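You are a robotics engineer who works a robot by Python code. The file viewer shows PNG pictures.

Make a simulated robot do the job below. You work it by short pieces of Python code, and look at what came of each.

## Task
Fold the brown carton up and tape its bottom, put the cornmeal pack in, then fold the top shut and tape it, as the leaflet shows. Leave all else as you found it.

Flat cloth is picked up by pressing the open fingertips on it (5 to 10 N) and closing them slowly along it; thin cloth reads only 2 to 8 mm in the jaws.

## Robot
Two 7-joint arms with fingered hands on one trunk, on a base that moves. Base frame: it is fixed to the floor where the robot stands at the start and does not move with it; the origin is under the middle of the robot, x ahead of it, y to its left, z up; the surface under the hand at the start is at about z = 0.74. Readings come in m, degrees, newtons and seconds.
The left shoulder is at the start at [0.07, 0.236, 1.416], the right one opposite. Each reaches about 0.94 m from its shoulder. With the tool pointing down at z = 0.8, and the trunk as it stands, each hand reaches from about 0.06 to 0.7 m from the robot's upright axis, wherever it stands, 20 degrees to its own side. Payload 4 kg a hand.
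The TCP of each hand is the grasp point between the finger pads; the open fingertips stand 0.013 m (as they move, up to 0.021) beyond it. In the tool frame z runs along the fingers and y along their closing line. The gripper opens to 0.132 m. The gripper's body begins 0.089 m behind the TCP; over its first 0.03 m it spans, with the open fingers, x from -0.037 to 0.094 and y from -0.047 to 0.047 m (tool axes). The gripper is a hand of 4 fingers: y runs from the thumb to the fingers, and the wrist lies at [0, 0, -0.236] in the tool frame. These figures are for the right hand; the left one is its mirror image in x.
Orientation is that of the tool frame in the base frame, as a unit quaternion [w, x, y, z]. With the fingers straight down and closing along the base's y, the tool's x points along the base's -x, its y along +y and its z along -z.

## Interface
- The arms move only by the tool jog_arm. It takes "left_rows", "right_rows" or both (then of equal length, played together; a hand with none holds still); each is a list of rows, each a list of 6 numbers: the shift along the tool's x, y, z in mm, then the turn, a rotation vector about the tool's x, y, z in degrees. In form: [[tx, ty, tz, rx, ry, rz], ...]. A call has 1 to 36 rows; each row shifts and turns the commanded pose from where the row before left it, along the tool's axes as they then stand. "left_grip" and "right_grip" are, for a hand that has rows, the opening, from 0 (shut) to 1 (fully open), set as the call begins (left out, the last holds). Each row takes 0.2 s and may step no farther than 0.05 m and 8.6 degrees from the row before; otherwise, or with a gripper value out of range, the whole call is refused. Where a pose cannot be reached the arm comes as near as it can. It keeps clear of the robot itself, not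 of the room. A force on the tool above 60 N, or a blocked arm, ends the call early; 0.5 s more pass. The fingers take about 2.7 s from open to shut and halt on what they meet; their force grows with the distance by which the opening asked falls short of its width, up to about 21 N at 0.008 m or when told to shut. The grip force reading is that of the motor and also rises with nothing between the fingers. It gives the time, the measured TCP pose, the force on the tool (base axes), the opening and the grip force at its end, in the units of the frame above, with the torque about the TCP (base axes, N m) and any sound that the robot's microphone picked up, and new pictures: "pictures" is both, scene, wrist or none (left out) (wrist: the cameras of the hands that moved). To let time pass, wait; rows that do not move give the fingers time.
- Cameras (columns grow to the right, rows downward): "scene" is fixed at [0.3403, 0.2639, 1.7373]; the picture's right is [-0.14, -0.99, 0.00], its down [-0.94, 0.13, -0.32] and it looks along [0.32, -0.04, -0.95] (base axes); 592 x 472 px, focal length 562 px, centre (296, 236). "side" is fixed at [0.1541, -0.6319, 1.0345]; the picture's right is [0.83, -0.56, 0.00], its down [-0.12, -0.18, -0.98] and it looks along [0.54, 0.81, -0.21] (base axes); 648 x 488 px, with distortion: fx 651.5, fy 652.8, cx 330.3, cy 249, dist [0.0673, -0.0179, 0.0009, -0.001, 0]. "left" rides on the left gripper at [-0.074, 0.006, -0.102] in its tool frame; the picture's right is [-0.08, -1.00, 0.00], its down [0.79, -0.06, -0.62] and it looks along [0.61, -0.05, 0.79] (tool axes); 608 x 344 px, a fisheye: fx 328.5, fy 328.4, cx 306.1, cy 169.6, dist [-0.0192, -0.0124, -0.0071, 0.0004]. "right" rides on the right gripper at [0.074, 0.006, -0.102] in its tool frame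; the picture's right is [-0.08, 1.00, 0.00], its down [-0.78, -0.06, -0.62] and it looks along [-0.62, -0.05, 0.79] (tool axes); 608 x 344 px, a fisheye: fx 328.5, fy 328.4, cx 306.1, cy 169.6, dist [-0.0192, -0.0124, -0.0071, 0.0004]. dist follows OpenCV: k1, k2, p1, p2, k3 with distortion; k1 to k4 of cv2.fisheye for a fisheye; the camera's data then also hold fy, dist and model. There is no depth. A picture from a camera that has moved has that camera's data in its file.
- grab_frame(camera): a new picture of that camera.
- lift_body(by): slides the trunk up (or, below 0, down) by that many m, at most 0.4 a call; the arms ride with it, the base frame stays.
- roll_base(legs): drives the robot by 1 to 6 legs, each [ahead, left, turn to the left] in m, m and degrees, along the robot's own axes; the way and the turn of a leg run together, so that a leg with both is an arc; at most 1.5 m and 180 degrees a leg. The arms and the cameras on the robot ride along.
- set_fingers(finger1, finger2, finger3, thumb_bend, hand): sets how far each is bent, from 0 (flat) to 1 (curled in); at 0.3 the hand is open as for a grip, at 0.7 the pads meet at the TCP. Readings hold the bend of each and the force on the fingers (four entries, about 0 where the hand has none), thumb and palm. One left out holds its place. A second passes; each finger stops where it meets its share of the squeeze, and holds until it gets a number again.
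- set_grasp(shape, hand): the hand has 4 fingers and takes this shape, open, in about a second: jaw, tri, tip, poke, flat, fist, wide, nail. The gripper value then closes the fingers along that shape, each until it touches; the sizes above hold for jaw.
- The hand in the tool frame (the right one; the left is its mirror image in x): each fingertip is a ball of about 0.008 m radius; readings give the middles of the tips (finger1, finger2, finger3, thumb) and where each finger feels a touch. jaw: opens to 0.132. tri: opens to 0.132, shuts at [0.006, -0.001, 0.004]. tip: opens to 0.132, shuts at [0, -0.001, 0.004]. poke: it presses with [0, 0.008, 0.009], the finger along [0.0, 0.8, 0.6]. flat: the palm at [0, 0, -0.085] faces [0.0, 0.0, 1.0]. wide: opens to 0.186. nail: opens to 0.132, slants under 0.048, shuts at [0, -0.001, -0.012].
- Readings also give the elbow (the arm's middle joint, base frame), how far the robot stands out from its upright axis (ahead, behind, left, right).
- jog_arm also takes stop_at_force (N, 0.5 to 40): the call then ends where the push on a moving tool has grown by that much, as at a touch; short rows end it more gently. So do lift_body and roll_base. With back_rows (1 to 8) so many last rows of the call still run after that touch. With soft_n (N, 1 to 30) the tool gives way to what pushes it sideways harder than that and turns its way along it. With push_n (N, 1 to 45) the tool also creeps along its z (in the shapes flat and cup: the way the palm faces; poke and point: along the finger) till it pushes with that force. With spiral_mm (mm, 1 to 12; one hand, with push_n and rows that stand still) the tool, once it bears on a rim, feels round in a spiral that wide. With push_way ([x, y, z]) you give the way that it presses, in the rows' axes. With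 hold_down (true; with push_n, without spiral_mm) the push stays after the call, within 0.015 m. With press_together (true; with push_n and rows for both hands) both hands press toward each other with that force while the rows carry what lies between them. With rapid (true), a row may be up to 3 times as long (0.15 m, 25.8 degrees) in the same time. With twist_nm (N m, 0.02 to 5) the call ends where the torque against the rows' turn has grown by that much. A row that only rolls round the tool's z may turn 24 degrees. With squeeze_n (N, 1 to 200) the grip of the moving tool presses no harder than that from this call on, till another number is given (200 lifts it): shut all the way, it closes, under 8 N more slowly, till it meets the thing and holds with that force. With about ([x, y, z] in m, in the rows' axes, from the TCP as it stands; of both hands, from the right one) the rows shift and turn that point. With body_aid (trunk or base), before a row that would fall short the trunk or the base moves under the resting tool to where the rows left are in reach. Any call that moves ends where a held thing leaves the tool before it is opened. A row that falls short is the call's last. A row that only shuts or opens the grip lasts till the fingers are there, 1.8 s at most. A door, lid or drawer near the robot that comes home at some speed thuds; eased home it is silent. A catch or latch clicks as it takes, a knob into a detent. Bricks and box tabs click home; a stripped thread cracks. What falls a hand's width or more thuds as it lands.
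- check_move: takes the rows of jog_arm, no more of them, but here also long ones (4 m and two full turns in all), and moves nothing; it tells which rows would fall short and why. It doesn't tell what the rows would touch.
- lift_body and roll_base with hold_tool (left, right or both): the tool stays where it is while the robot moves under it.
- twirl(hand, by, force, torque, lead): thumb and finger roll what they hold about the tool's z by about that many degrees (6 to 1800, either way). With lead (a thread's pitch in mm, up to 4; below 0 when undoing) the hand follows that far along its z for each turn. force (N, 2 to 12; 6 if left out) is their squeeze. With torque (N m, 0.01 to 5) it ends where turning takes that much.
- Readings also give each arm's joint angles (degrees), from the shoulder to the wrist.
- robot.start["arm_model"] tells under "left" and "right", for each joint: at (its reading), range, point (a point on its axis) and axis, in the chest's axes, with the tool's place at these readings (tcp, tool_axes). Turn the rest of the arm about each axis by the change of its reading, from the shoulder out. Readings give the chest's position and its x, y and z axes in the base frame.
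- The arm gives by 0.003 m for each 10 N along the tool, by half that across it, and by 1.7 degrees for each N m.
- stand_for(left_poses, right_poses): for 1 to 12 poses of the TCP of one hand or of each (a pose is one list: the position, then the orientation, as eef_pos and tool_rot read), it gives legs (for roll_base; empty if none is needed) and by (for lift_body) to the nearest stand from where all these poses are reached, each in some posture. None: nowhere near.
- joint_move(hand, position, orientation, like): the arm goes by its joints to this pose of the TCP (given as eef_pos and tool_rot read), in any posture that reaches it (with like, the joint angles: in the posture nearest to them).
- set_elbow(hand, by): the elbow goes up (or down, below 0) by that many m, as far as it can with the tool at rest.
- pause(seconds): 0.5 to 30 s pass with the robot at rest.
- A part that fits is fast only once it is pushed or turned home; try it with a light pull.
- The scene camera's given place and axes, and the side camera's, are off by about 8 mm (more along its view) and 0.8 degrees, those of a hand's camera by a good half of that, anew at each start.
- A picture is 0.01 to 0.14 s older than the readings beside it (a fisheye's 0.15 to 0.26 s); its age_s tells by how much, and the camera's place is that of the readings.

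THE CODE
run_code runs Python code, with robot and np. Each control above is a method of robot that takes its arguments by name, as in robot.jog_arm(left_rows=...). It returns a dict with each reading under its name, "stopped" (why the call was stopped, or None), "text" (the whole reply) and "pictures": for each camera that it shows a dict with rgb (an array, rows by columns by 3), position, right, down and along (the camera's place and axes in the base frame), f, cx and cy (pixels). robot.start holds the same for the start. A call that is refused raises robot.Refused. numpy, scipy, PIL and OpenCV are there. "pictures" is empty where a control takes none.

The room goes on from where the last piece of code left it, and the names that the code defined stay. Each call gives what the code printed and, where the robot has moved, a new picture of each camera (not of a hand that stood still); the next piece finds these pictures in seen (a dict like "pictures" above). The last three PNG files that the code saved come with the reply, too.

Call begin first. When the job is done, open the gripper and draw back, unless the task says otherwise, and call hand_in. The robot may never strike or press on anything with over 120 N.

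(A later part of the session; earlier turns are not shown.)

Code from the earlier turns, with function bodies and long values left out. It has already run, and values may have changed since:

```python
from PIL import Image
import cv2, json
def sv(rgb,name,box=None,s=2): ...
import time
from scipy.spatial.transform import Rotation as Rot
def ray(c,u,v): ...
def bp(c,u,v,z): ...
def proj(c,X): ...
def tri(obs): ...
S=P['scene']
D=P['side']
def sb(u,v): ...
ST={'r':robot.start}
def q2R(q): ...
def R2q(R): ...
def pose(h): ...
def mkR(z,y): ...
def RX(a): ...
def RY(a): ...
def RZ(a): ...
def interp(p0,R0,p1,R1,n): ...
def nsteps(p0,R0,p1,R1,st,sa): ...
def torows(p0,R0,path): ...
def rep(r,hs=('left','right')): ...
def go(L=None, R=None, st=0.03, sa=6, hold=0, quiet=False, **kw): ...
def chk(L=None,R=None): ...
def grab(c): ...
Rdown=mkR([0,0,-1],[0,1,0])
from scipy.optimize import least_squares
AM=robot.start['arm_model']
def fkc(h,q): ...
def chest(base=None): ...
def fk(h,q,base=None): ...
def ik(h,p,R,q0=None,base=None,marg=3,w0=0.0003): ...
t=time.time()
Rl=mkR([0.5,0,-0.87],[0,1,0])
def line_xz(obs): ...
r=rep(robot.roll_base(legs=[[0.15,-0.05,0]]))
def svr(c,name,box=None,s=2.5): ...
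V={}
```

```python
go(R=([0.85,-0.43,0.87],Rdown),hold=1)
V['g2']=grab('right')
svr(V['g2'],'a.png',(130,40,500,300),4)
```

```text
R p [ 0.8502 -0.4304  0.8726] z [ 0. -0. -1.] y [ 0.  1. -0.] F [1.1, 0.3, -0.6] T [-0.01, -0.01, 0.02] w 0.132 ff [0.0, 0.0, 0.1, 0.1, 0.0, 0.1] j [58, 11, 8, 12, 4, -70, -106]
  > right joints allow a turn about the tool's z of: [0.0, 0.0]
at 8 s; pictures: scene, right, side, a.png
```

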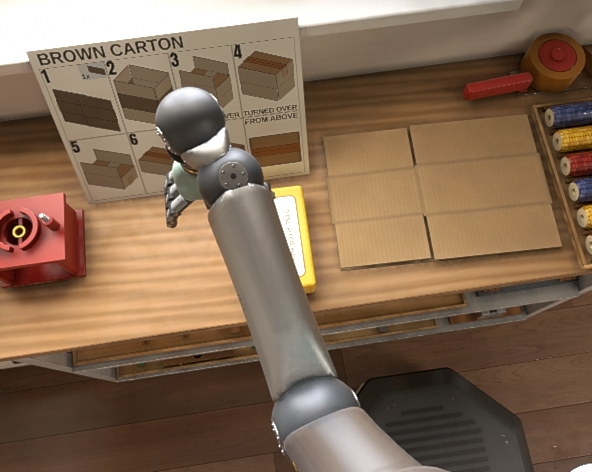

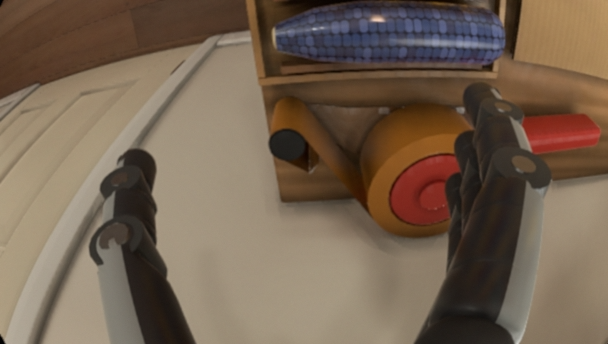

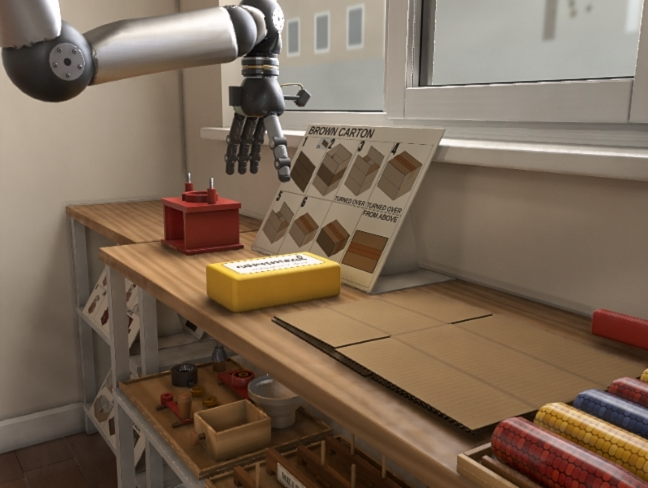

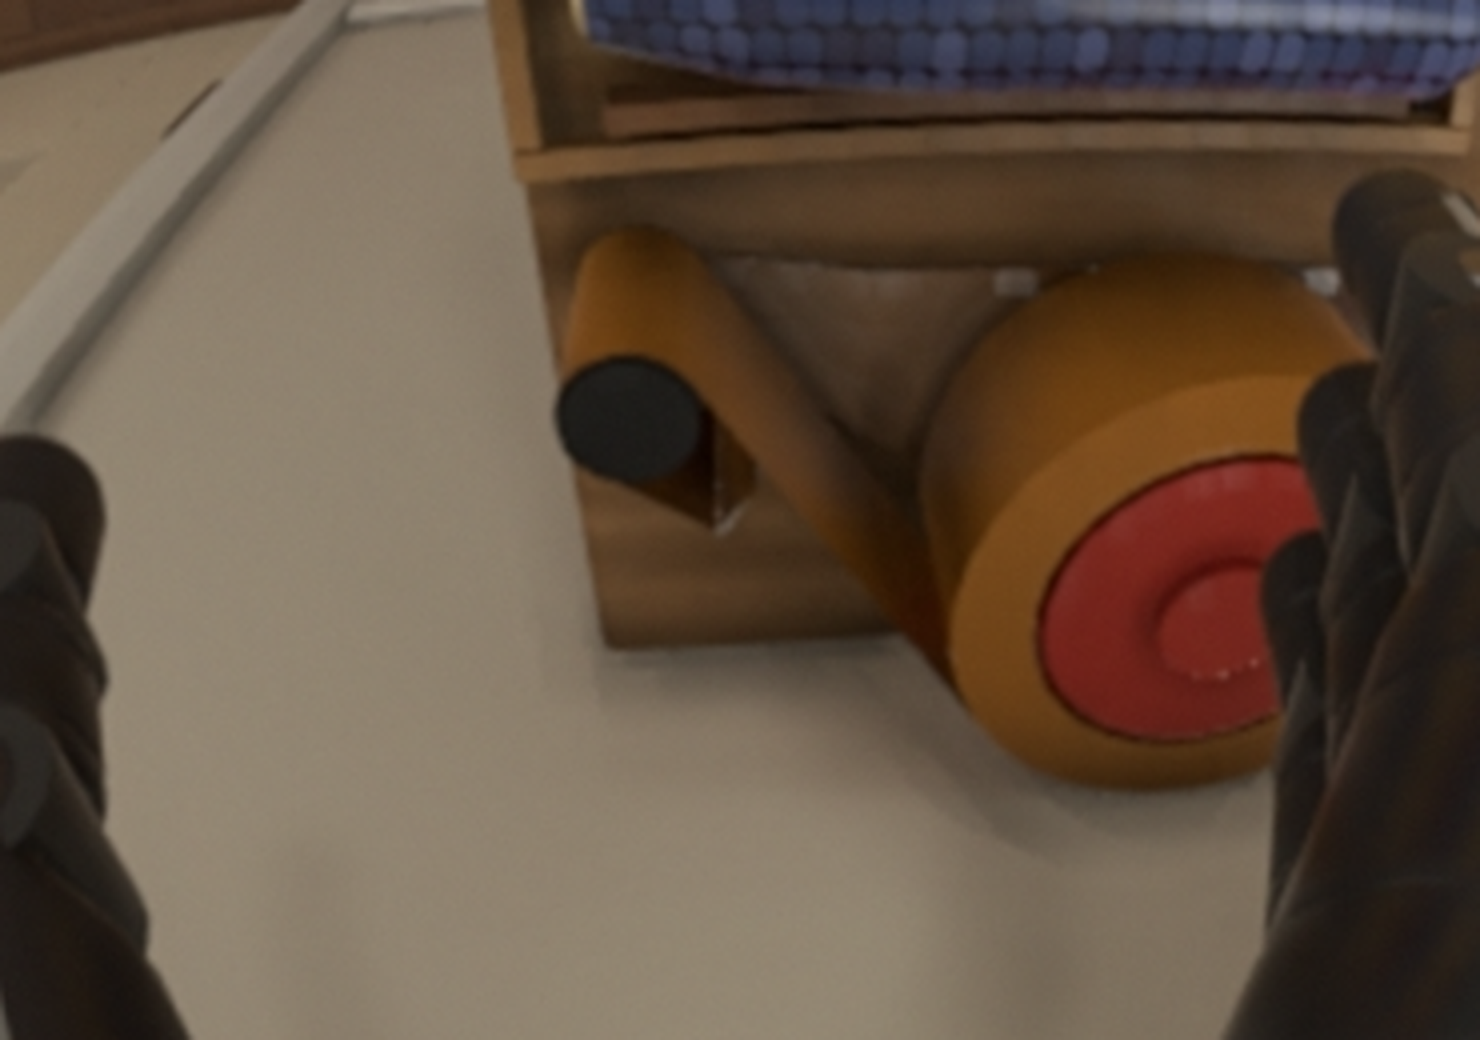

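```python
def cb(u,v): return (130+u/4,40+v/4)
print('hub top',tri([(V['g1'],*cb(552,670)),(V['g2'],*cb(1240,622)),(S,*sb(1033,175))]))
print('hub top',tri([(V['g1'],*cb(552,670)),(V['g2'],*cb(1240,622))]))
print('table corner',tri([(V['g1'],*cb(132,672)),(V['g2'],*cb(608,647))]))
print('tray corner',tri([(V['g1'],*cb(823,130)),(V['g2'],*cb(1468,128))]))
for z in (0.795,):
    print('roller c',bp(V['g2'],*cb(631,420),z),bp(V['g2'],*cb(558,415),z),bp(V['g2'],*cb(703,420),z),'blade',bp(V['g2'],*cb(718,530),z),bp(V['g2'],*cb(712,410),z))
r=rep(robot.lift_body(by=0.0001)) if False else None
Rt=mkR([-0.25,0,-0.97],[0,1,0])
print(ik('right',np.array([0.86,-0.42,0.85]),Rt))
print(ik('right',np.array([0.86,-0.42,0.85]),Rt,base=(0.2,-0.15,0,1.415)))
```

```text
hub top (array([ 0.9483, -0.3361,  0.8042]), [0.0067, 0.0054, 0.0117])
hub top (array([ 0.9404, -0.3354,  0.8041]), [0.0009, 0.0009])
table corner (array([ 0.9931, -0.4638,  0.745 ]), [0.0002, 0.0002])
tray corner (array([ 0.8592, -0.2809,  0.758 ]), [0.0009, 0.0009])
roller c [ 0.8949 -0.4447  0.795 ] [ 0.8929 -0.4566  0.795 ] [ 0.8958 -0.4328  0.795 ] blade [ 0.9191 -0.432   0.795 ] [ 0.8939 -0.4312  0.795 ]
(array([ 57.9835,   9.5017,   2.9418,  10.1571,  -0.0176, -72.2517, -99.919 ]), np.float64(0.03378555487888102), np.float64(10.545715988792734))
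(array([ 57.1034,   2.5386,   0.7894,  10.1498,   0.0264, -78.099 , -92.6821]), np.float64(0.011743334814519914), np.float64(3.803814250637756))
at 8 s; pictures: none, as the robot has not moved
```

```python
def rect(c,z,xr,yr,ppm=3000,grid=0.02,name=None):
    # image: up=+x, left=+y
    H=int((xr[1]-xr[0])*ppm); W=int((yr[1]-yr[0])*ppm)
    xs=xr[1]-np.arange(H)/ppm; ys=yr[1]-np.arange(W)/ppm
    X,Y=np.meshgrid(xs,ys,indexing='ij')
    uv=proj(c,np.stack([X.ravel(),Y.ravel(),np.full(X.size,z)],1)).astype(np.float32)
    im=cv2.remap(c['rgb'],uv[:,0].reshape(H,W),uv[:,1].reshape(H,W),cv2.INTER_CUBIC).copy()
    ov=im.copy()
    for x in np.arange(np.ceil(xr[0]/grid)*grid,xr[1],grid):
        v=int((xr[1]-x)*ppm); cv2.line(ov,(0,v),(W,v),(0,255,255),1); cv2.putText(im,'%.2f'%x,(2,v-2),0,0.45,(255,255,255),1);cv2.putText(ov,'%.2f'%x,(2,v-2),0,0.45,(255,255,255),1)
    for y in np.arange(np.ceil(yr[0]/grid)*grid,yr[1],grid):
        u=int((yr[1]-y)*ppm); cv2.line(ov,(u,0),(u,H),(0,255,255),1); cv2.putText(im,'%.2f'%y,(u+2,12),0,0.4,(255,255,255),1);cv2.putText(ov,'%.2f'%y,(u+2,12),0,0.4,(255,255,255),1)
    im=cv2.addWeighted(im,0.75,ov,0.25,0)
    if name: Image.fromarray(im).save(name)
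    return im
go(R=([0.84,-0.40,0.84],mkR([0.05,0,-1],[0,1,0])),hold=1)
V['g3']=grab('right')
def gam(im,g=0.6): return (255*(im/255.)**g).astype(np.uint8)
Image.fromarray(gam(rect(V['g3'],0.795,(0.86,1.0),(-0.48,-0.30),6000,0.01))).save('a.png')
Image.fromarray(gam(rect(V['g1'],0.783,(0.86,1.0),(-0.48,-0.12),3500,0.02))).save('b.png')
```

```text
R p [ 0.841  -0.3977  0.8411] z [ 0.05  0.01 -1.  ] y [0.   1.   0.01] F [0.2, 0.6, 0.6] T [0.01, -0.03, 0.0] w 0.132 ff [0.0, 0.0, 0.0, 0.0, 0.1, 0.0] j [46, 7, 9, 28, 1, -72, -102]
  > right joints allow a turn about the tool's z of: [300.0, -100.0]
at 9 s; pictures: scene, right, side, a.png, b.png
```

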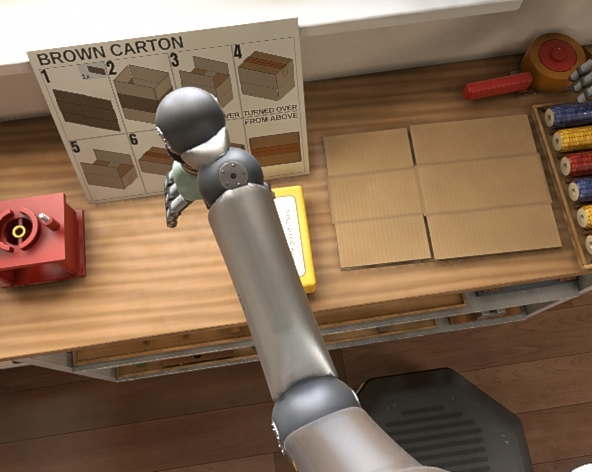

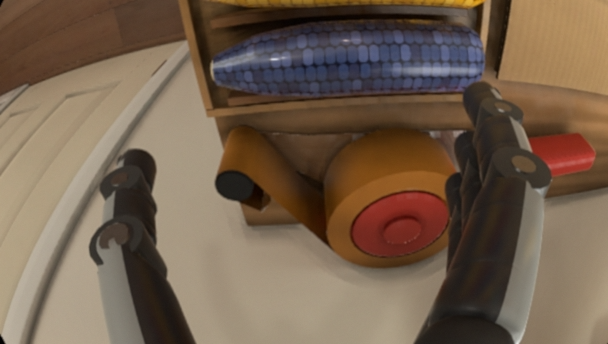

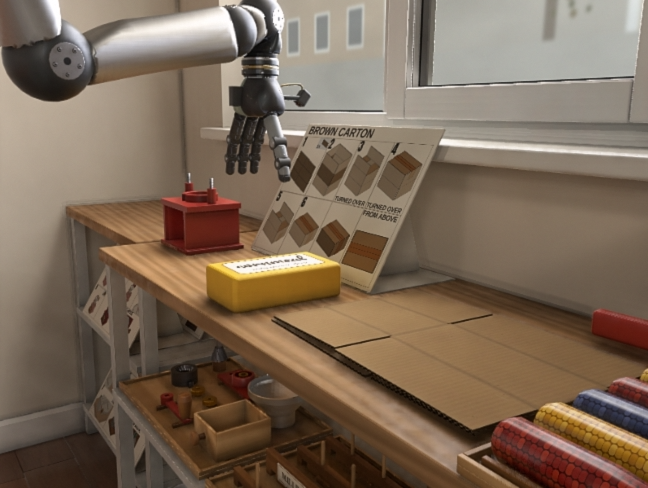

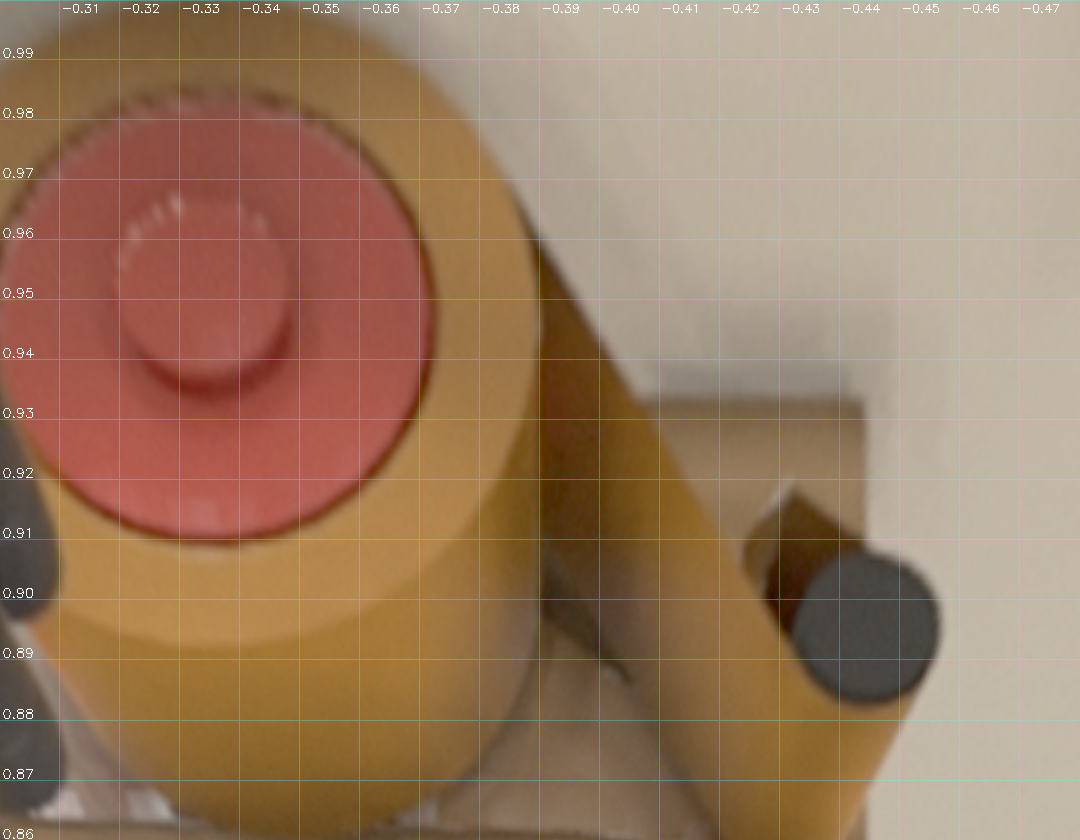

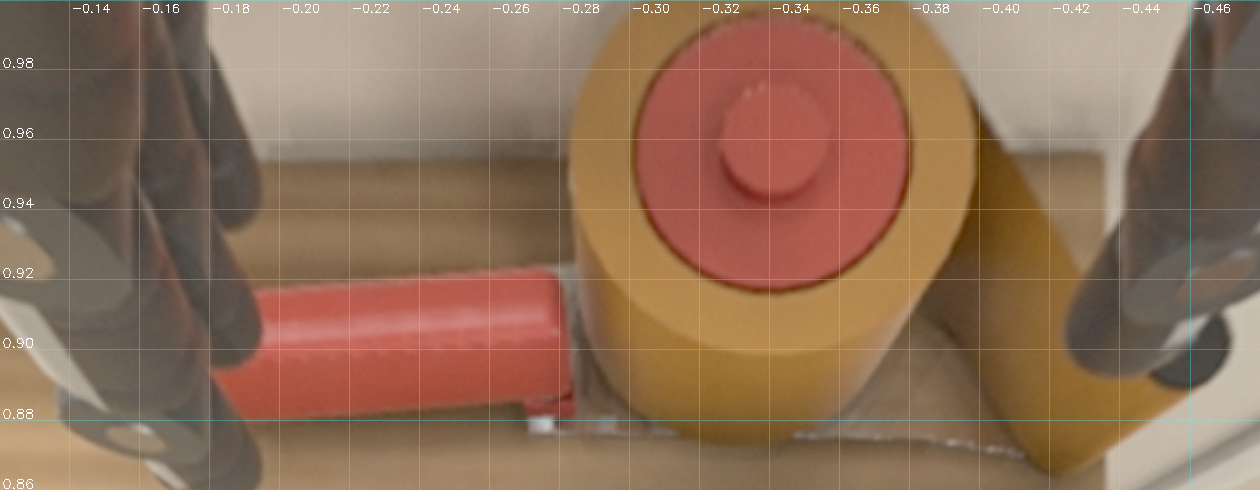

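```python
go(R=[([0.80,-0.35,0.92],Rdown),([0.62,-0.33,0.93],Rdown)],quiet=True)
V['p1']=grab('left')
go(L=([0.66,0.45,0.90],Rdown),quiet=True)
go(L=([0.66,0.45,0.775],Rdown),quiet=True)
r=go(L=([0.66,0.45,0.74],Rdown),st=0.002,stop_at_force=3)
print(r['left_fingertips'])
go(L=([0.68,0.38,0.88],Rdown),hold=1)
V['p2']=grab('left')
a=rect(V['p1'],0.79,(0.52,0.78),(0.14,0.34),2500); b=rect(V['p2'],0.79,(0.52,0.78),(0.14,0.34),2500); c=rect(V['s0'],0.79,(0.52,0.78),(0.14,0.34),2500)
Image.fromarray(np.hstack([a,b,rect(S,0.79,(0.52,0.78),(0.14,0.34),2500)])).save('a.png')
```

```text
STOPPED: stopped in row 13 (left hand): the force on the tool changed by as much as was asked; the commanded pose now lies on the row's line, as far along as the tool got
L p [0.6614 0.4494 0.7522] z [ 0.  0. -1.] y [-0.  1.  0.] F [0.2, 0.1, 1.1] T [0.06, 0.0, -0.03] w 0.1319 ff [0.2, 0.2, 0.3, 0.0, 0.5, 0.0] j [22, 10, 30, 52, 10, -75, 48]
  > left joints allow a turn about the tool's z of: [360.0, -250.0]
  > stopped in row 13 (left hand): the force on the tool changed by as much as was asked; the commanded pose now lies on the row's line, as far along as the tool got
[[-0.0228, 0.0742, 0.0055], [-0.0006, 0.0734, 0.0052], [0.0226, 0.0741, 0.0049], [-0.0003, -0.0759, 0.0035]]
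L p [0.6794 0.3796 0.8793] z [-0. -0. -1.] y [-0.  1. -0.] F [0.0, -0.6, 0.5] T [-0.02, -0.01, 0.01] w 0.1319 ff [0.1, 0.0, 0.0, 0.0, 0.1, 0.1] j [16, 8, 17, 80, 19, -99, 53]
  > left joints allow a turn about the tool's z of: [300.0, -170.0]
at 21 s; pictures: scene, right, left, side, a.png
```

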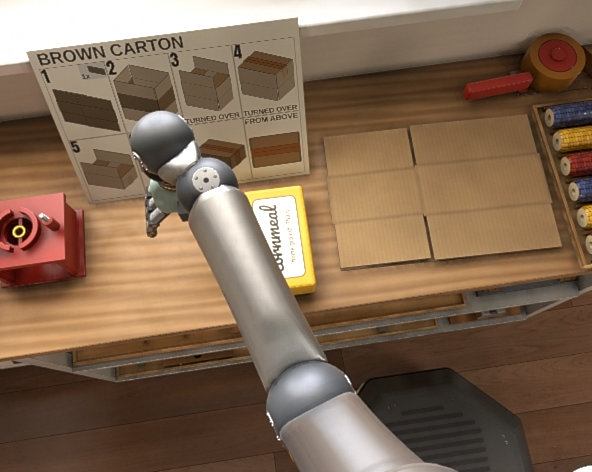

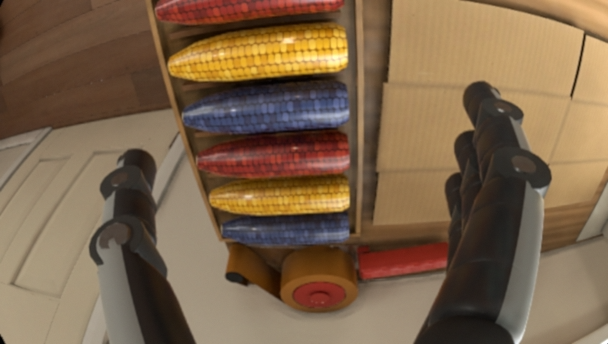

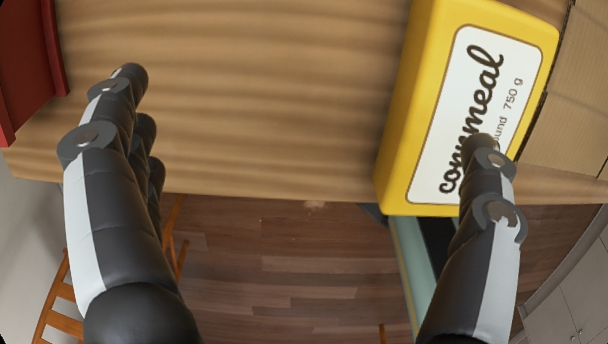

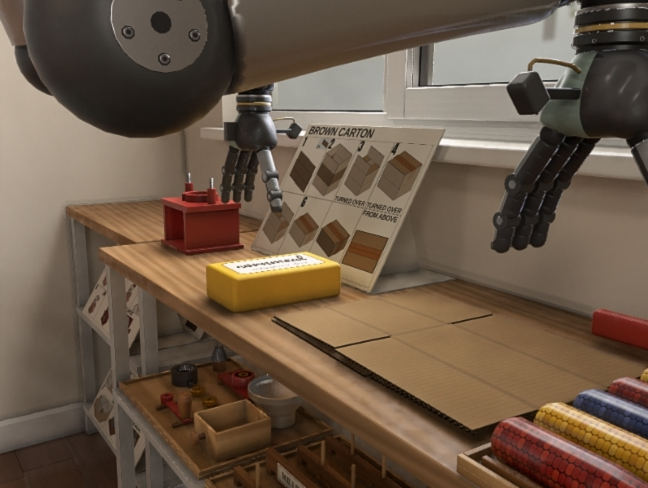

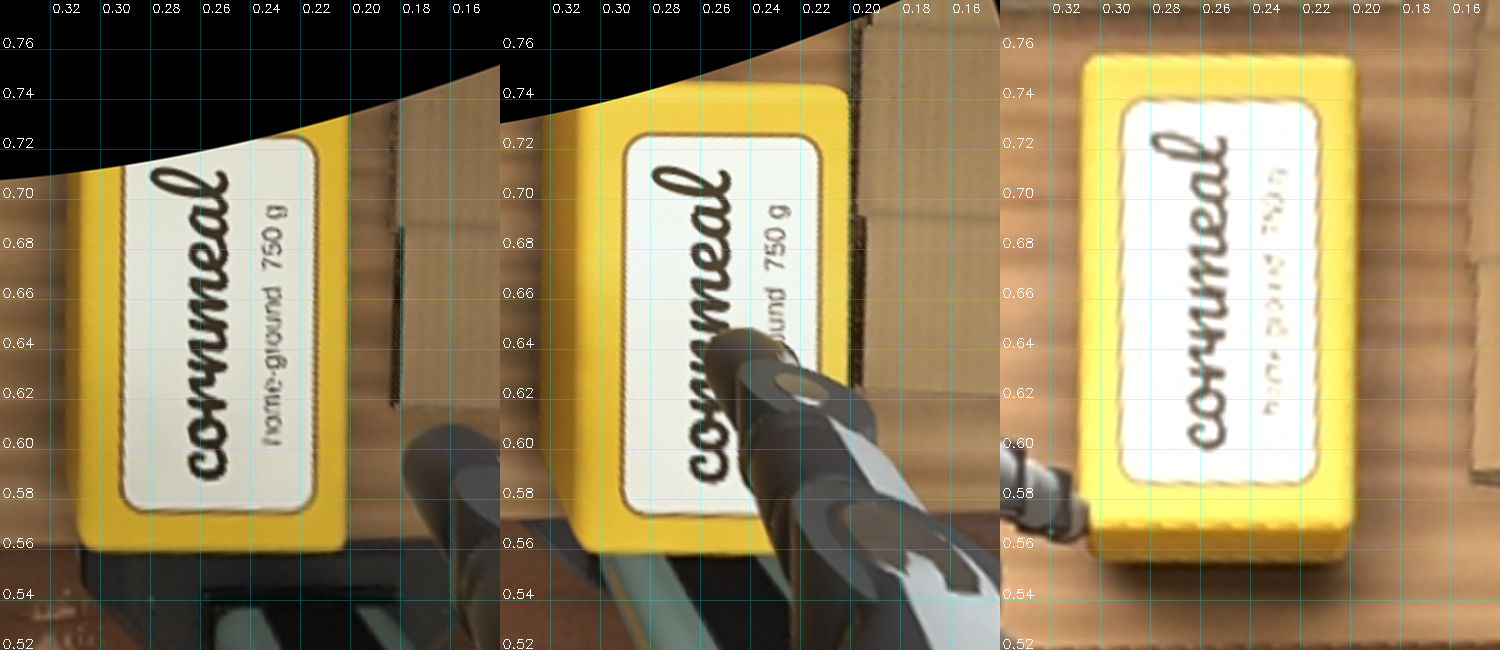

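```python
go(L=([0.651,0.2545,0.86],Rdown),quiet=True)
go(L=([0.651,0.2545,0.765],Rdown),st=0.01,stop_at_force=5)
r=rep(robot.jog_arm(left_rows=[[0]*6]*6,left_grip=0.6),['left'])
go(L=([0.651,0.2545,0.80],Rdown),st=0.008,hold=3)
```

```text
STOPPED: stopped in row 7 (left hand): the force on the tool changed by as much as was asked; the commanded pose now lies on the row's line, as far along as the tool got
L p [0.6497 0.2554 0.8078] z [ 0.  0. -1.] y [-0.  1.  0.] F [0.6, 0.3, 2.4] T [0.12, -0.02, 0.03] w 0.132 ff [0.4, 0.4, 0.9, 0.0, 0.0, 0.1] j [7, 1, 5, 83, 24, -90, 61]
  > left joints allow a turn about the tool's z of: [360.0, -150.0]
  > stopped in row 7 (left hand): the force on the tool changed by as much as was asked; the commanded pose now lies on the row's line, as far along as the tool got
L p [0.6499 0.2538 0.8084] z [ 0.    0.01 -1.  ] y [0.   1.   0.01] F [1.2, -2.1, 6.5] T [0.21, 0.05, -0.01] w 0.0803 ff [0.0, 3.2, 2.3, 0.0, 0.0, 0.0] j [8, 1, 4, 83, 24, -90, 62]
  > left joints allow a turn about the tool's z of: [360.0, -150.0]
L p [0.6506 0.2543 0.8085] z [-0.    0.02 -1.  ] y [-0.01  1.    0.02] F [-6.1, -1.1, 24.9] T [1.13, 0.13, 0.36] w 0.0793 ff [6.7, 8.6, 7.9, 0.0, 0.0, 0.1] j [8, 2, 3, 82, 25, -90, 63]
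  > left joints allow a turn about the tool's z of: [360.0, -140.0]
at 30 s; pictures: scene, left, side
```

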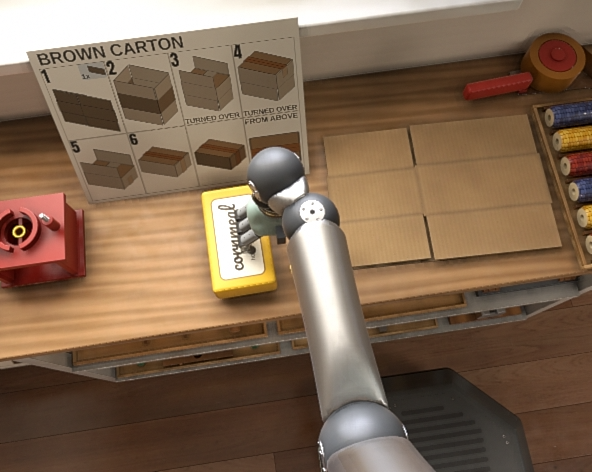

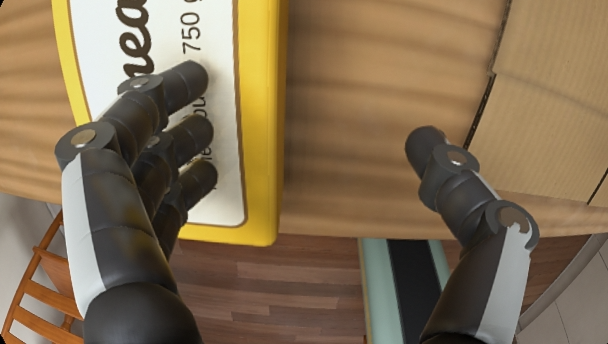

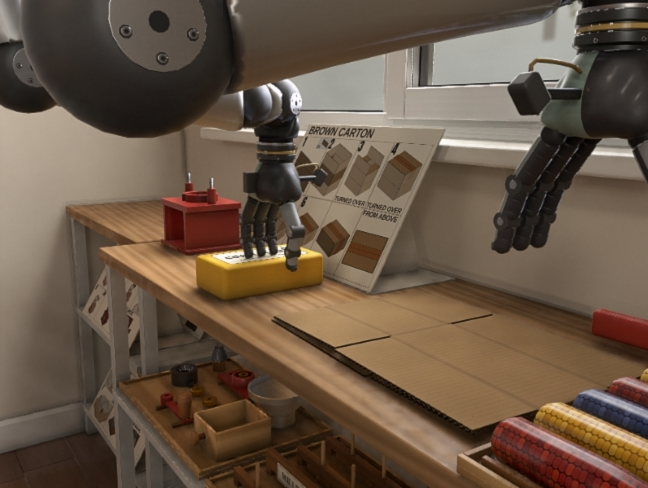

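```python
go(L=([0.651,0.2545,0.86],Rdown),st=0.01,quiet=True)
rep(robot.jog_arm(left_rows=[[0]*6]*6,left_grip=1.0),['left'])
go(L=([0.69,0.33,0.89],Rdown),hold=2)
V['p3']=grab('left')
rect(V['p3'],0.792,(0.52,0.78),(0.2,0.45),2500,name='a.png');
```

```text
L p [0.6515 0.2579 0.8494] z [-0.   -0.03 -1.  ] y [ 0.01  1.   -0.03] F [0.1, 0.7, 0.1] T [0.01, 0.0, 0.01] w 0.1316 ff [0.1, 0.0, 0.1, 0.0, 0.0, 0.0] j [8, 2, 5, 89, 24, -98, 60]
  > left joints allow a turn about the tool's z of: [310.0, -150.0]
L p [0.6889 0.329  0.8879] z [-0.   -0.01 -1.  ] y [ 0.01  1.   -0.01] F [-0.3, -0.4, -0.3] T [-0.02, 0.02, 0.01] w 0.1316 ff [0.1, 0.1, 0.1, 0.0, 0.0, 0.1] j [16, 7, 10, 83, 22, -101, 56]
  > left joints allow a turn about the tool's z of: [300.0, -160.0]
at 37 s; pictures: scene, left, side, a.png
```

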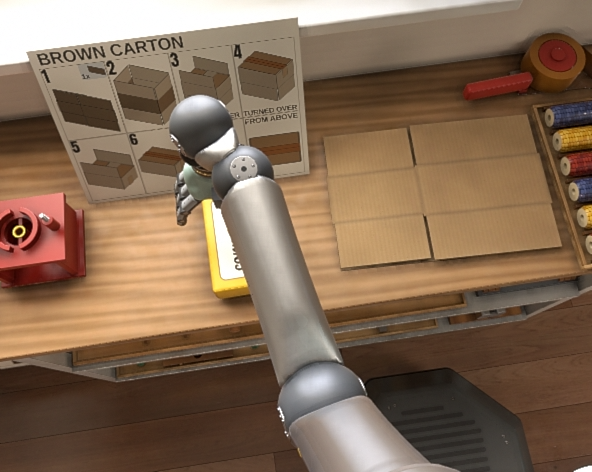

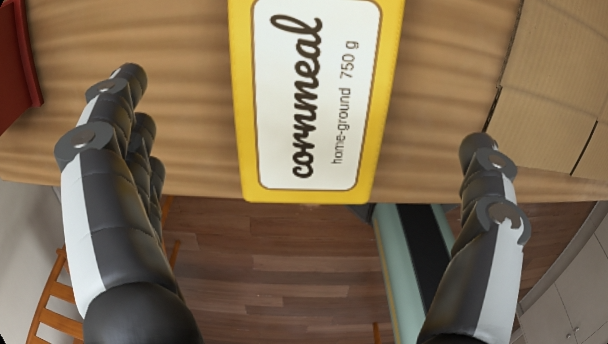

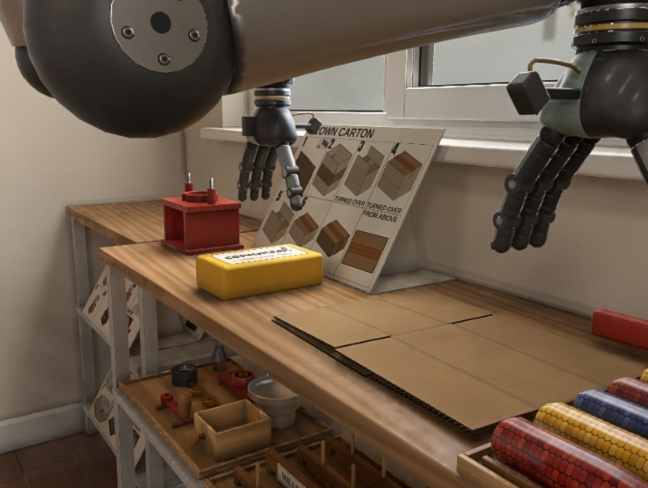

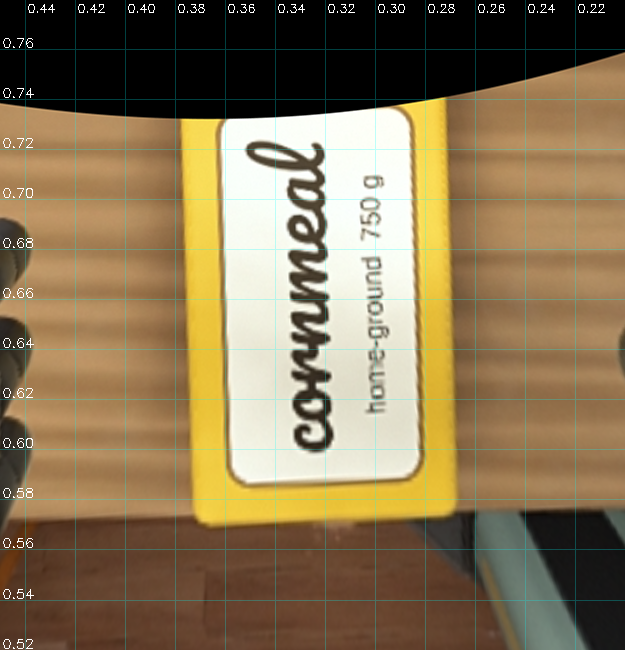

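```python
r=robot.check_move(left_rows=[[0,0,0,0,0,0]]); print(r.keys(), r['text'])
r=robot.check_move(left_rows=[[1000,0,0,0,0,0]]); print(r['text'])
print(pose('left'),ST['r']['left_fingertips'])
Rp=RZ(1.7)@Rdown
go(L=([0.662,0.3235,0.84],Rp),quiet=True,hold=1)
r=go(L=([0.662,0.3235,0.767],Rp),st=0.01,stop_at_force=5)
```

```text
dict_keys(['stopped', 'text', 'every row is in reach', 'left fingertips at the last pose, as now bent (base frame)', 'pictures']) every row is in reach
left fingertips at the last pose, as now bent (base frame): [[0.714, 0.403, 0.885], [0.691, 0.403, 0.885], [0.668, 0.403, 0.885], [0.69, 0.254, 0.887]]
left hand would fall short: row 1 (row 1: the arm would meet the robot's body; short by 0.559 m and 0.0 degrees; another posture of the arm reaches the last pose; with body_aid the robot looks for a place from which the rows are in reach)
left fingertips at the last pose, as now bent (base frame): [[-0.286, 0.408, 0.883], [-0.309, 0.408, 0.883], [-0.332, 0.408, 0.883], [-0.31, 0.259, 0.884]]
(array([0.6889, 0.329 , 0.8879]), array([[-1.   ,  0.006, -0.002],
       [ 0.006,  1.   , -0.006],
       [ 0.002, -0.006, -1.   ]])) [[-0.0233, 0.0746, 0.0046], [0.0005, 0.0738, 0.0048], [0.0228, 0.0736, 0.0045], [-0.0005, -0.0744, 0.0033]]
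L p [0.6633 0.3212 0.7673] z [ 0. -0. -1.] y [-0.03  1.   -0.  ] F [0.0, 1.5, 0.2] T [0.02, 0.02, -0.03] w 0.1316 ff [0.2, 1.0, 0.7, 0.0, 0.0, 0.0] j [14, 1, 17, 69, 20, -81, 55]
  > left joints allow a turn about the tool's z of: [360.0, -240.0]
at 41 s; pictures: scene, left, side
```

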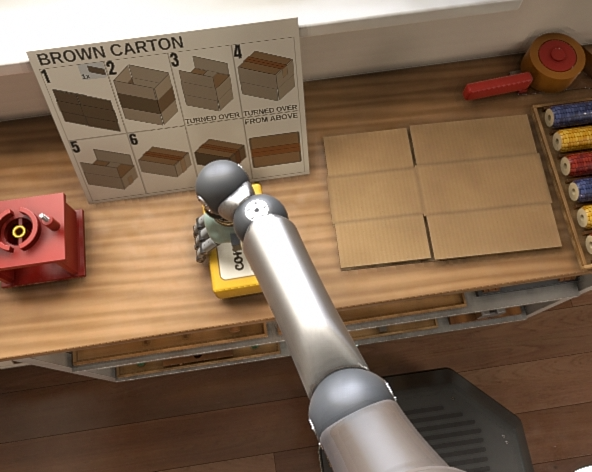

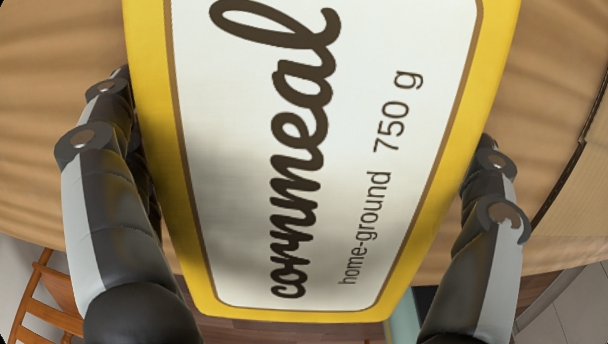

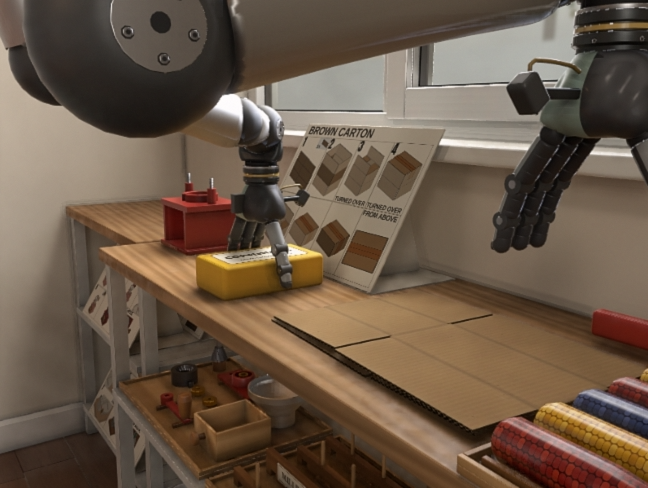

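```python
CMD={}
def cmdpose(h):
    key=h+' fingertips at the last pose, as now bent (base frame)'
    def tips(row): return np.array(robot.check_move(**{h+'_rows':[row]})[key]).mean(0)
    t0=tips([0]*6); p,R=pose(h)
    ax=[]
    for i in range(2):
        row=[0]*6; row[i]=250
        ax.append((tips(row)-t0)/0.25)
    M=np.stack([ax[0],ax[1],np.cross(ax[0],ax[1])],1); U,_,Vt=np.linalg.svd(M); Rc=U@Vt
    return t0-Rc@np.array(ST['r'][h+'_fingertips']).mean(0),Rc
def cur(h):
    if CMD.get(h) is None: CMD[h]=cmdpose(h)
    return CMD[h]
class Stop(Exception): pass
def go(L=None,R=None,st=0.03,sa=6,hold=0,quiet=False,ok=False,**kw):
    W={}
    for h,w in (('left',L),('right',R)):
        if w is None: continue
        if isinstance(w,tuple): w=[w]
        W[h]=w
    nw=len(next(iter(W.values())))
    c={h:cur(h) for h in W}; start=dict(c); paths={h:[] for h in W}
    for i in range(nw):
        tg={}
        for h in W:
            p,Rm=W[h][i]
            tg[h]=(c[h][0] if p is None else np.array(p,float),c[h][1] if Rm is None else Rm)
        n=max(nsteps(*c[h],*tg[h],st,sa) for h in W)
        for h in W:
            paths[h]+=interp(*c[h],*tg[h],n); c[h]=tg[h]
    rows={h:torows(*start[h],paths[h])+[[0]*6]*hold for h in W}
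    N=len(next(iter(rows.values()))); bad=False
    for i in range(0,N,36):
        a={h+'_rows':rows[h][i:i+36] for h in W}
        r=robot.jog_arm(**a,**kw); ST['r']=r
        if r['stopped'] or 'out of reach' in r['text']: bad=True; break
    for h in W: CMD[h]=None if (bad or any(k in kw for k in ('push_n','soft_n','body_aid'))) else c[h]
    if 'body_aid' in kw: CMD.clear()
    if not quiet or (bad and not ok): rep(r,list(W))
    if bad and not ok: raise Stop()
    return r
def rep(r,hs=('left','right')):
    ST['r']=r
    for h in hs:
        p,R=pose(h)
        print(h[0].upper(),'p',p,'z',R[:,2].round(2),'y',R[:,1].round(2),'F',r[h+'_ft_force'],'T',r[h+'_torque'],'w',r[h+'_grip_width'],'ff',r[h+'_finger forces'],'j',np.round(r[h+'_joint angles']).astype(int).tolist())
    known=('time','left_','right_','trunk travel','robot x','stands out','chest','left joints allow','right joints allow')
    for l in r['text'].split('\n'):
        if not l.startswith(known) and not l.startswith('at ') and l.strip(): print('  >',l[:260])
    return r
def grip(L=None,R=None,n=6,quiet=False,**kw):
    a={}
    if L is not None: a.update(left_rows=[[0]*6]*n,left_grip=L)
    if R is not None: a.update(right_rows=[[0]*6]*n,right_grip=R)
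    r=robot.jog_arm(**a,**kw); ST['r']=r
    if r['stopped']: CMD.clear()
    if not quiet or r['stopped']: rep(r,[h for h in ('left','right') if h+'_rows' in a])
    return r
def rel(h,d): return (cur(h)[0]+np.array(d,float),cur(h)[1])
def chk(L=None,R=None):
    a={}
    for h,w in (('left',L),('right',R)):
        if w is None: continue
        if isinstance(w,tuple): w=[w]
        p0,R0=cur(h); a[h+'_rows']=torows(p0,R0,[(np.array(p,float),Rm) for p,Rm in w])
    r=robot.check_move(**a); print('\n'.join(l for l in r['text'].split('\n') if 'fingertips' not in l))
t=time.time(); print(cmdpose('left'),time.time()-t)
grip(L=0.6)
go(L=rel('left',[0,0,0.03]),st=0.008,hold=3)
```

```text
(array([0.6633, 0.3223, 0.766 ]), array([[-0.9995, -0.032 ,  0.    ],
       [-0.032 ,  0.9995, -0.001 ],
       [ 0.    , -0.001 , -1.    ]])) 0.7215626239776611
L p [0.6623 0.3215 0.7679] z [ 0.   -0.01 -1.  ] y [-0.03  1.   -0.01] F [0.3, 2.1, 2.1] T [-0.24, -0.02, 0.01] w 0.1178 ff [7.8, 6.9, 7.5, 0.1, 20.0, 0.0] j [14, 1, 18, 69, 20, -82, 54]
L p [0.6647 0.321  0.7963] z [ 0.   -0.01 -1.  ] y [-0.03  1.   -0.01] F [0.0, -0.7, -8.0] T [-0.02, -0.06, -0.03] w 0.1177 ff [7.6, 6.2, 6.3, 0.0, 20.8, 0.1] j [13, 2, 15, 75, 22, -87, 55]
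at 45 s; pictures: scene, left, side
```

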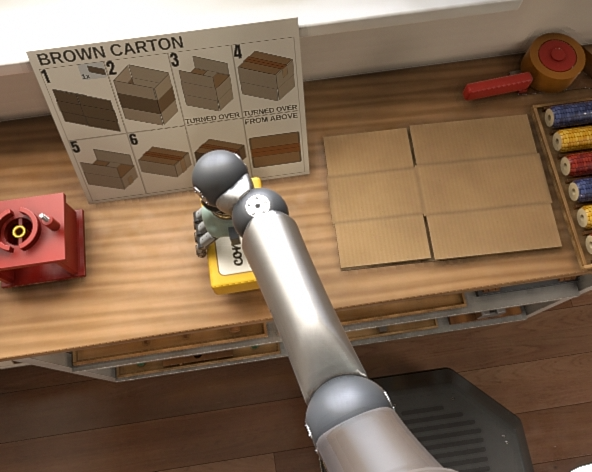

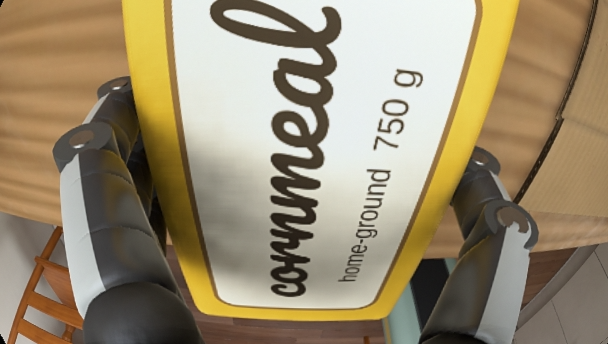

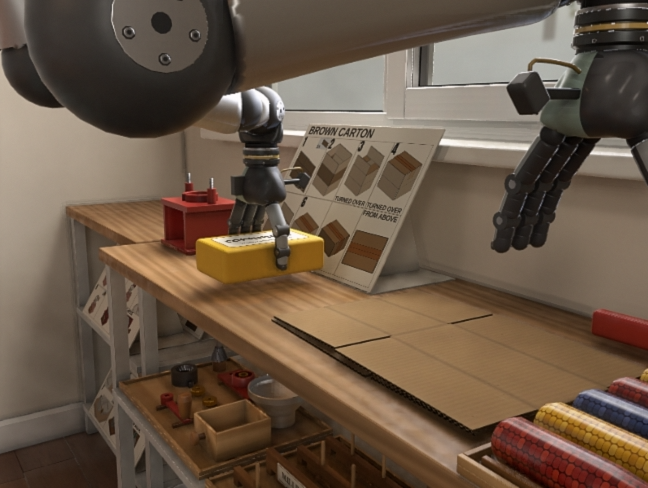

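```python
print('red',bp(S,83,210,.745),bp(S,86,276,.745))
Rq=RZ(-90)@Rdown
chk(L=[([0.62,0.40,0.80],RZ(-45)@Rdown),([0.60,0.47,0.80],Rq)])
go(L=[([0.62,0.40,0.80],RZ(-45)@Rdown),([0.60,0.47,0.79],Rq)],st=0.015,sa=5,quiet=True)
r=go(L=([0.60,0.47,0.76],Rq),st=0.003,stop_at_force=6,ok=True)
grip(L=1.0)
go(L=rel('left',[0,0,0.11]),st=0.015)
```

```text
red [0.7816 0.6113 0.745 ] [0.6509 0.6077 0.745 ]
every row is in reach
L p [0.6006 0.4726 0.7685] z [-0. -0. -1.] y [ 1. -0. -0.] F [-0.3, -0.2, -6.1] T [0.02, 0.1, 0.0] w 0.1166 ff [8.0, 5.8, 5.9, 0.0, 19.8, 0.0] j [11, 14, 36, 65, -27, -80, -11]
  > stopped in row 10 (left hand): the force on the tool changed by as much as was asked; the commanded pose now lies on the row's line, as far along as the tool got
L p [0.6002 0.4723 0.7682] z [ 0.  0. -1.] y [1. 0. 0.] F [1.0, 0.1, -0.1] T [-0.04, 0.02, 0.01] w 0.131 ff [0.1, 0.2, 0.3, 0.0, 0.0, 0.0] j [11, 14, 36, 65, -27, -80, -11]
L p [0.5999 0.4703 0.8779] z [ 0.  0. -1.] y [1. 0. 0.] F [-0.1, -0.8, 0.8] T [0.04, -0.01, -0.01] w 0.1309 ff [0.1, 0.1, 0.0, 0.1, 0.0, 0.0] j [14, 6, 46, 85, -32, -101, -14]
at 57 s; pictures: scene, left, side
```

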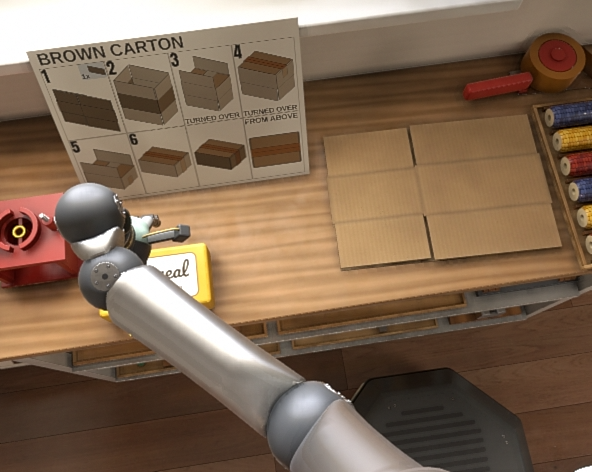

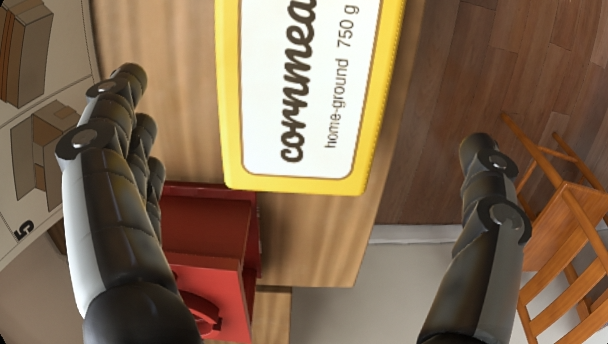

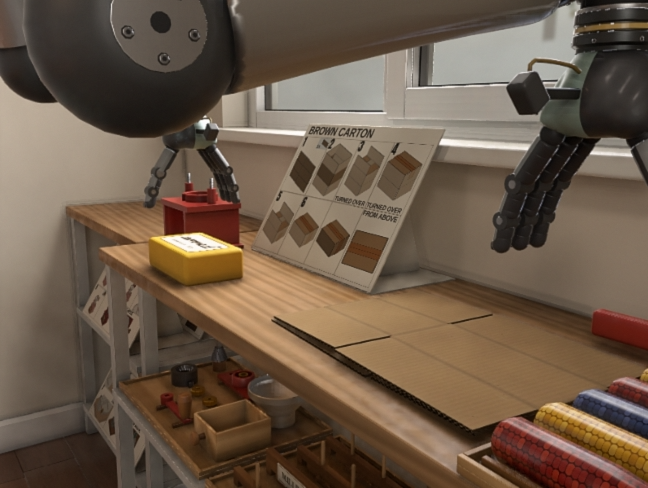

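```python
Rv=mkR([0,0,-1],[0.83,-0.56,0])
go(R=([0.60,-0.10,0.87],Rv),quiet=True,hold=1)
ims=[]
def shot(lbl):
    r=ST['r']; c=grab('side'); p,R=pose('right'); im=c['rgb'].copy()
    tips=np.array(r['right_fingertips']); uv=proj(c,p+tips@R.T)
    for u,v in uv: cv2.circle(im,(int(round(u)),int(round(v))),2,(0,255,0),-1)
    print(lbl,r['right_bend'],tips.round(3).tolist())
    ims.append(gam(im[20:330,250:590],0.7)); return c
shot('open')
grip(R=0.0,n=12,quiet=True); shot('shut')
ST['r']=robot.set_grasp(shape='flat',hand='right'); shot('flat')
ST['r']=robot.set_grasp(shape='fist',hand='right'); shot('fist')
ST['r']=robot.set_grasp(shape='wide',hand='right'); shot('wide')
ST['r']=robot.set_fingers(finger1=0,finger2=0,finger3=0,thumb_bend=0,hand='right'); ST['r']=robot.pause(seconds=1); shot('0')
ST['r']=robot.set_fingers(finger1=1,finger2=1,finger3=1,thumb_bend=0.3,hand='right'); ST['r']=robot.pause(seconds=2); shot('f1')
ST['r']=robot.set_fingers(finger1=0.3,finger2=0.3,finger3=0.3,thumb_bend=1,hand='right'); ST['r']=robot.pause(seconds=2); shot('t1')
ST['r']=robot.set_grasp(shape='jaw',hand='right')
Image.fromarray(np.vstack([np.hstack(ims[:4]),np.hstack(ims[4:])])).save('a.png')
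```

```text
open [0.3, 0.3, 0.3, 0.3] [[0.022, 0.074, 0.004], [-0.0, 0.074, 0.005], [-0.023, 0.074, 0.005], [-0.001, -0.076, 0.004]]
shut [0.77, 0.69, 0.77, 0.72] [[0.022, -0.005, 0.0], [-0.0, 0.008, 0.006], [-0.023, -0.006, -0.0], [0.0, -0.003, 0.001]]
flat [0.65, 0.53, 0.65, 0.19] [[0.023, 0.009, 0.013], [0.0, 0.031, 0.016], [-0.023, 0.009, 0.014], [-0.0, 0.02, 0.001]]
fist [1.0, 0.71, 1.0, 0.37] [[0.024, -0.04, -0.099], [0.0, 0.002, 0.009], [-0.024, -0.04, -0.102], [0.0, -0.007, 0.002]]
wide [0.24, 0.25, 0.3, 0.0] [[0.023, 0.08, 0.002], [-0.0, 0.08, 0.002], [-0.023, 0.074, 0.005], [0.0, -0.097, -0.011]]
0 [0.0, 0.0, 0.01, 0.0] [[0.023, 0.104, -0.013], [-0.0, 0.104, -0.015], [-0.022, 0.104, -0.014], [-0.0, -0.094, -0.009]]
f1 [0.75, 0.78, 0.8, 0.3] [[0.023, -0.005, 0.005], [0.0, -0.009, -0.001], [-0.023, -0.011, -0.007], [0.0, -0.079, 0.002]]
t1 [0.3, 0.3, 0.29, 1.0] [[0.023, 0.074, 0.005], [-0.0, 0.073, 0.005], [-0.023, 0.074, 0.006], [0.0, 0.028, -0.036]]
at 81 s; pictures: scene, right, side, a.png
```

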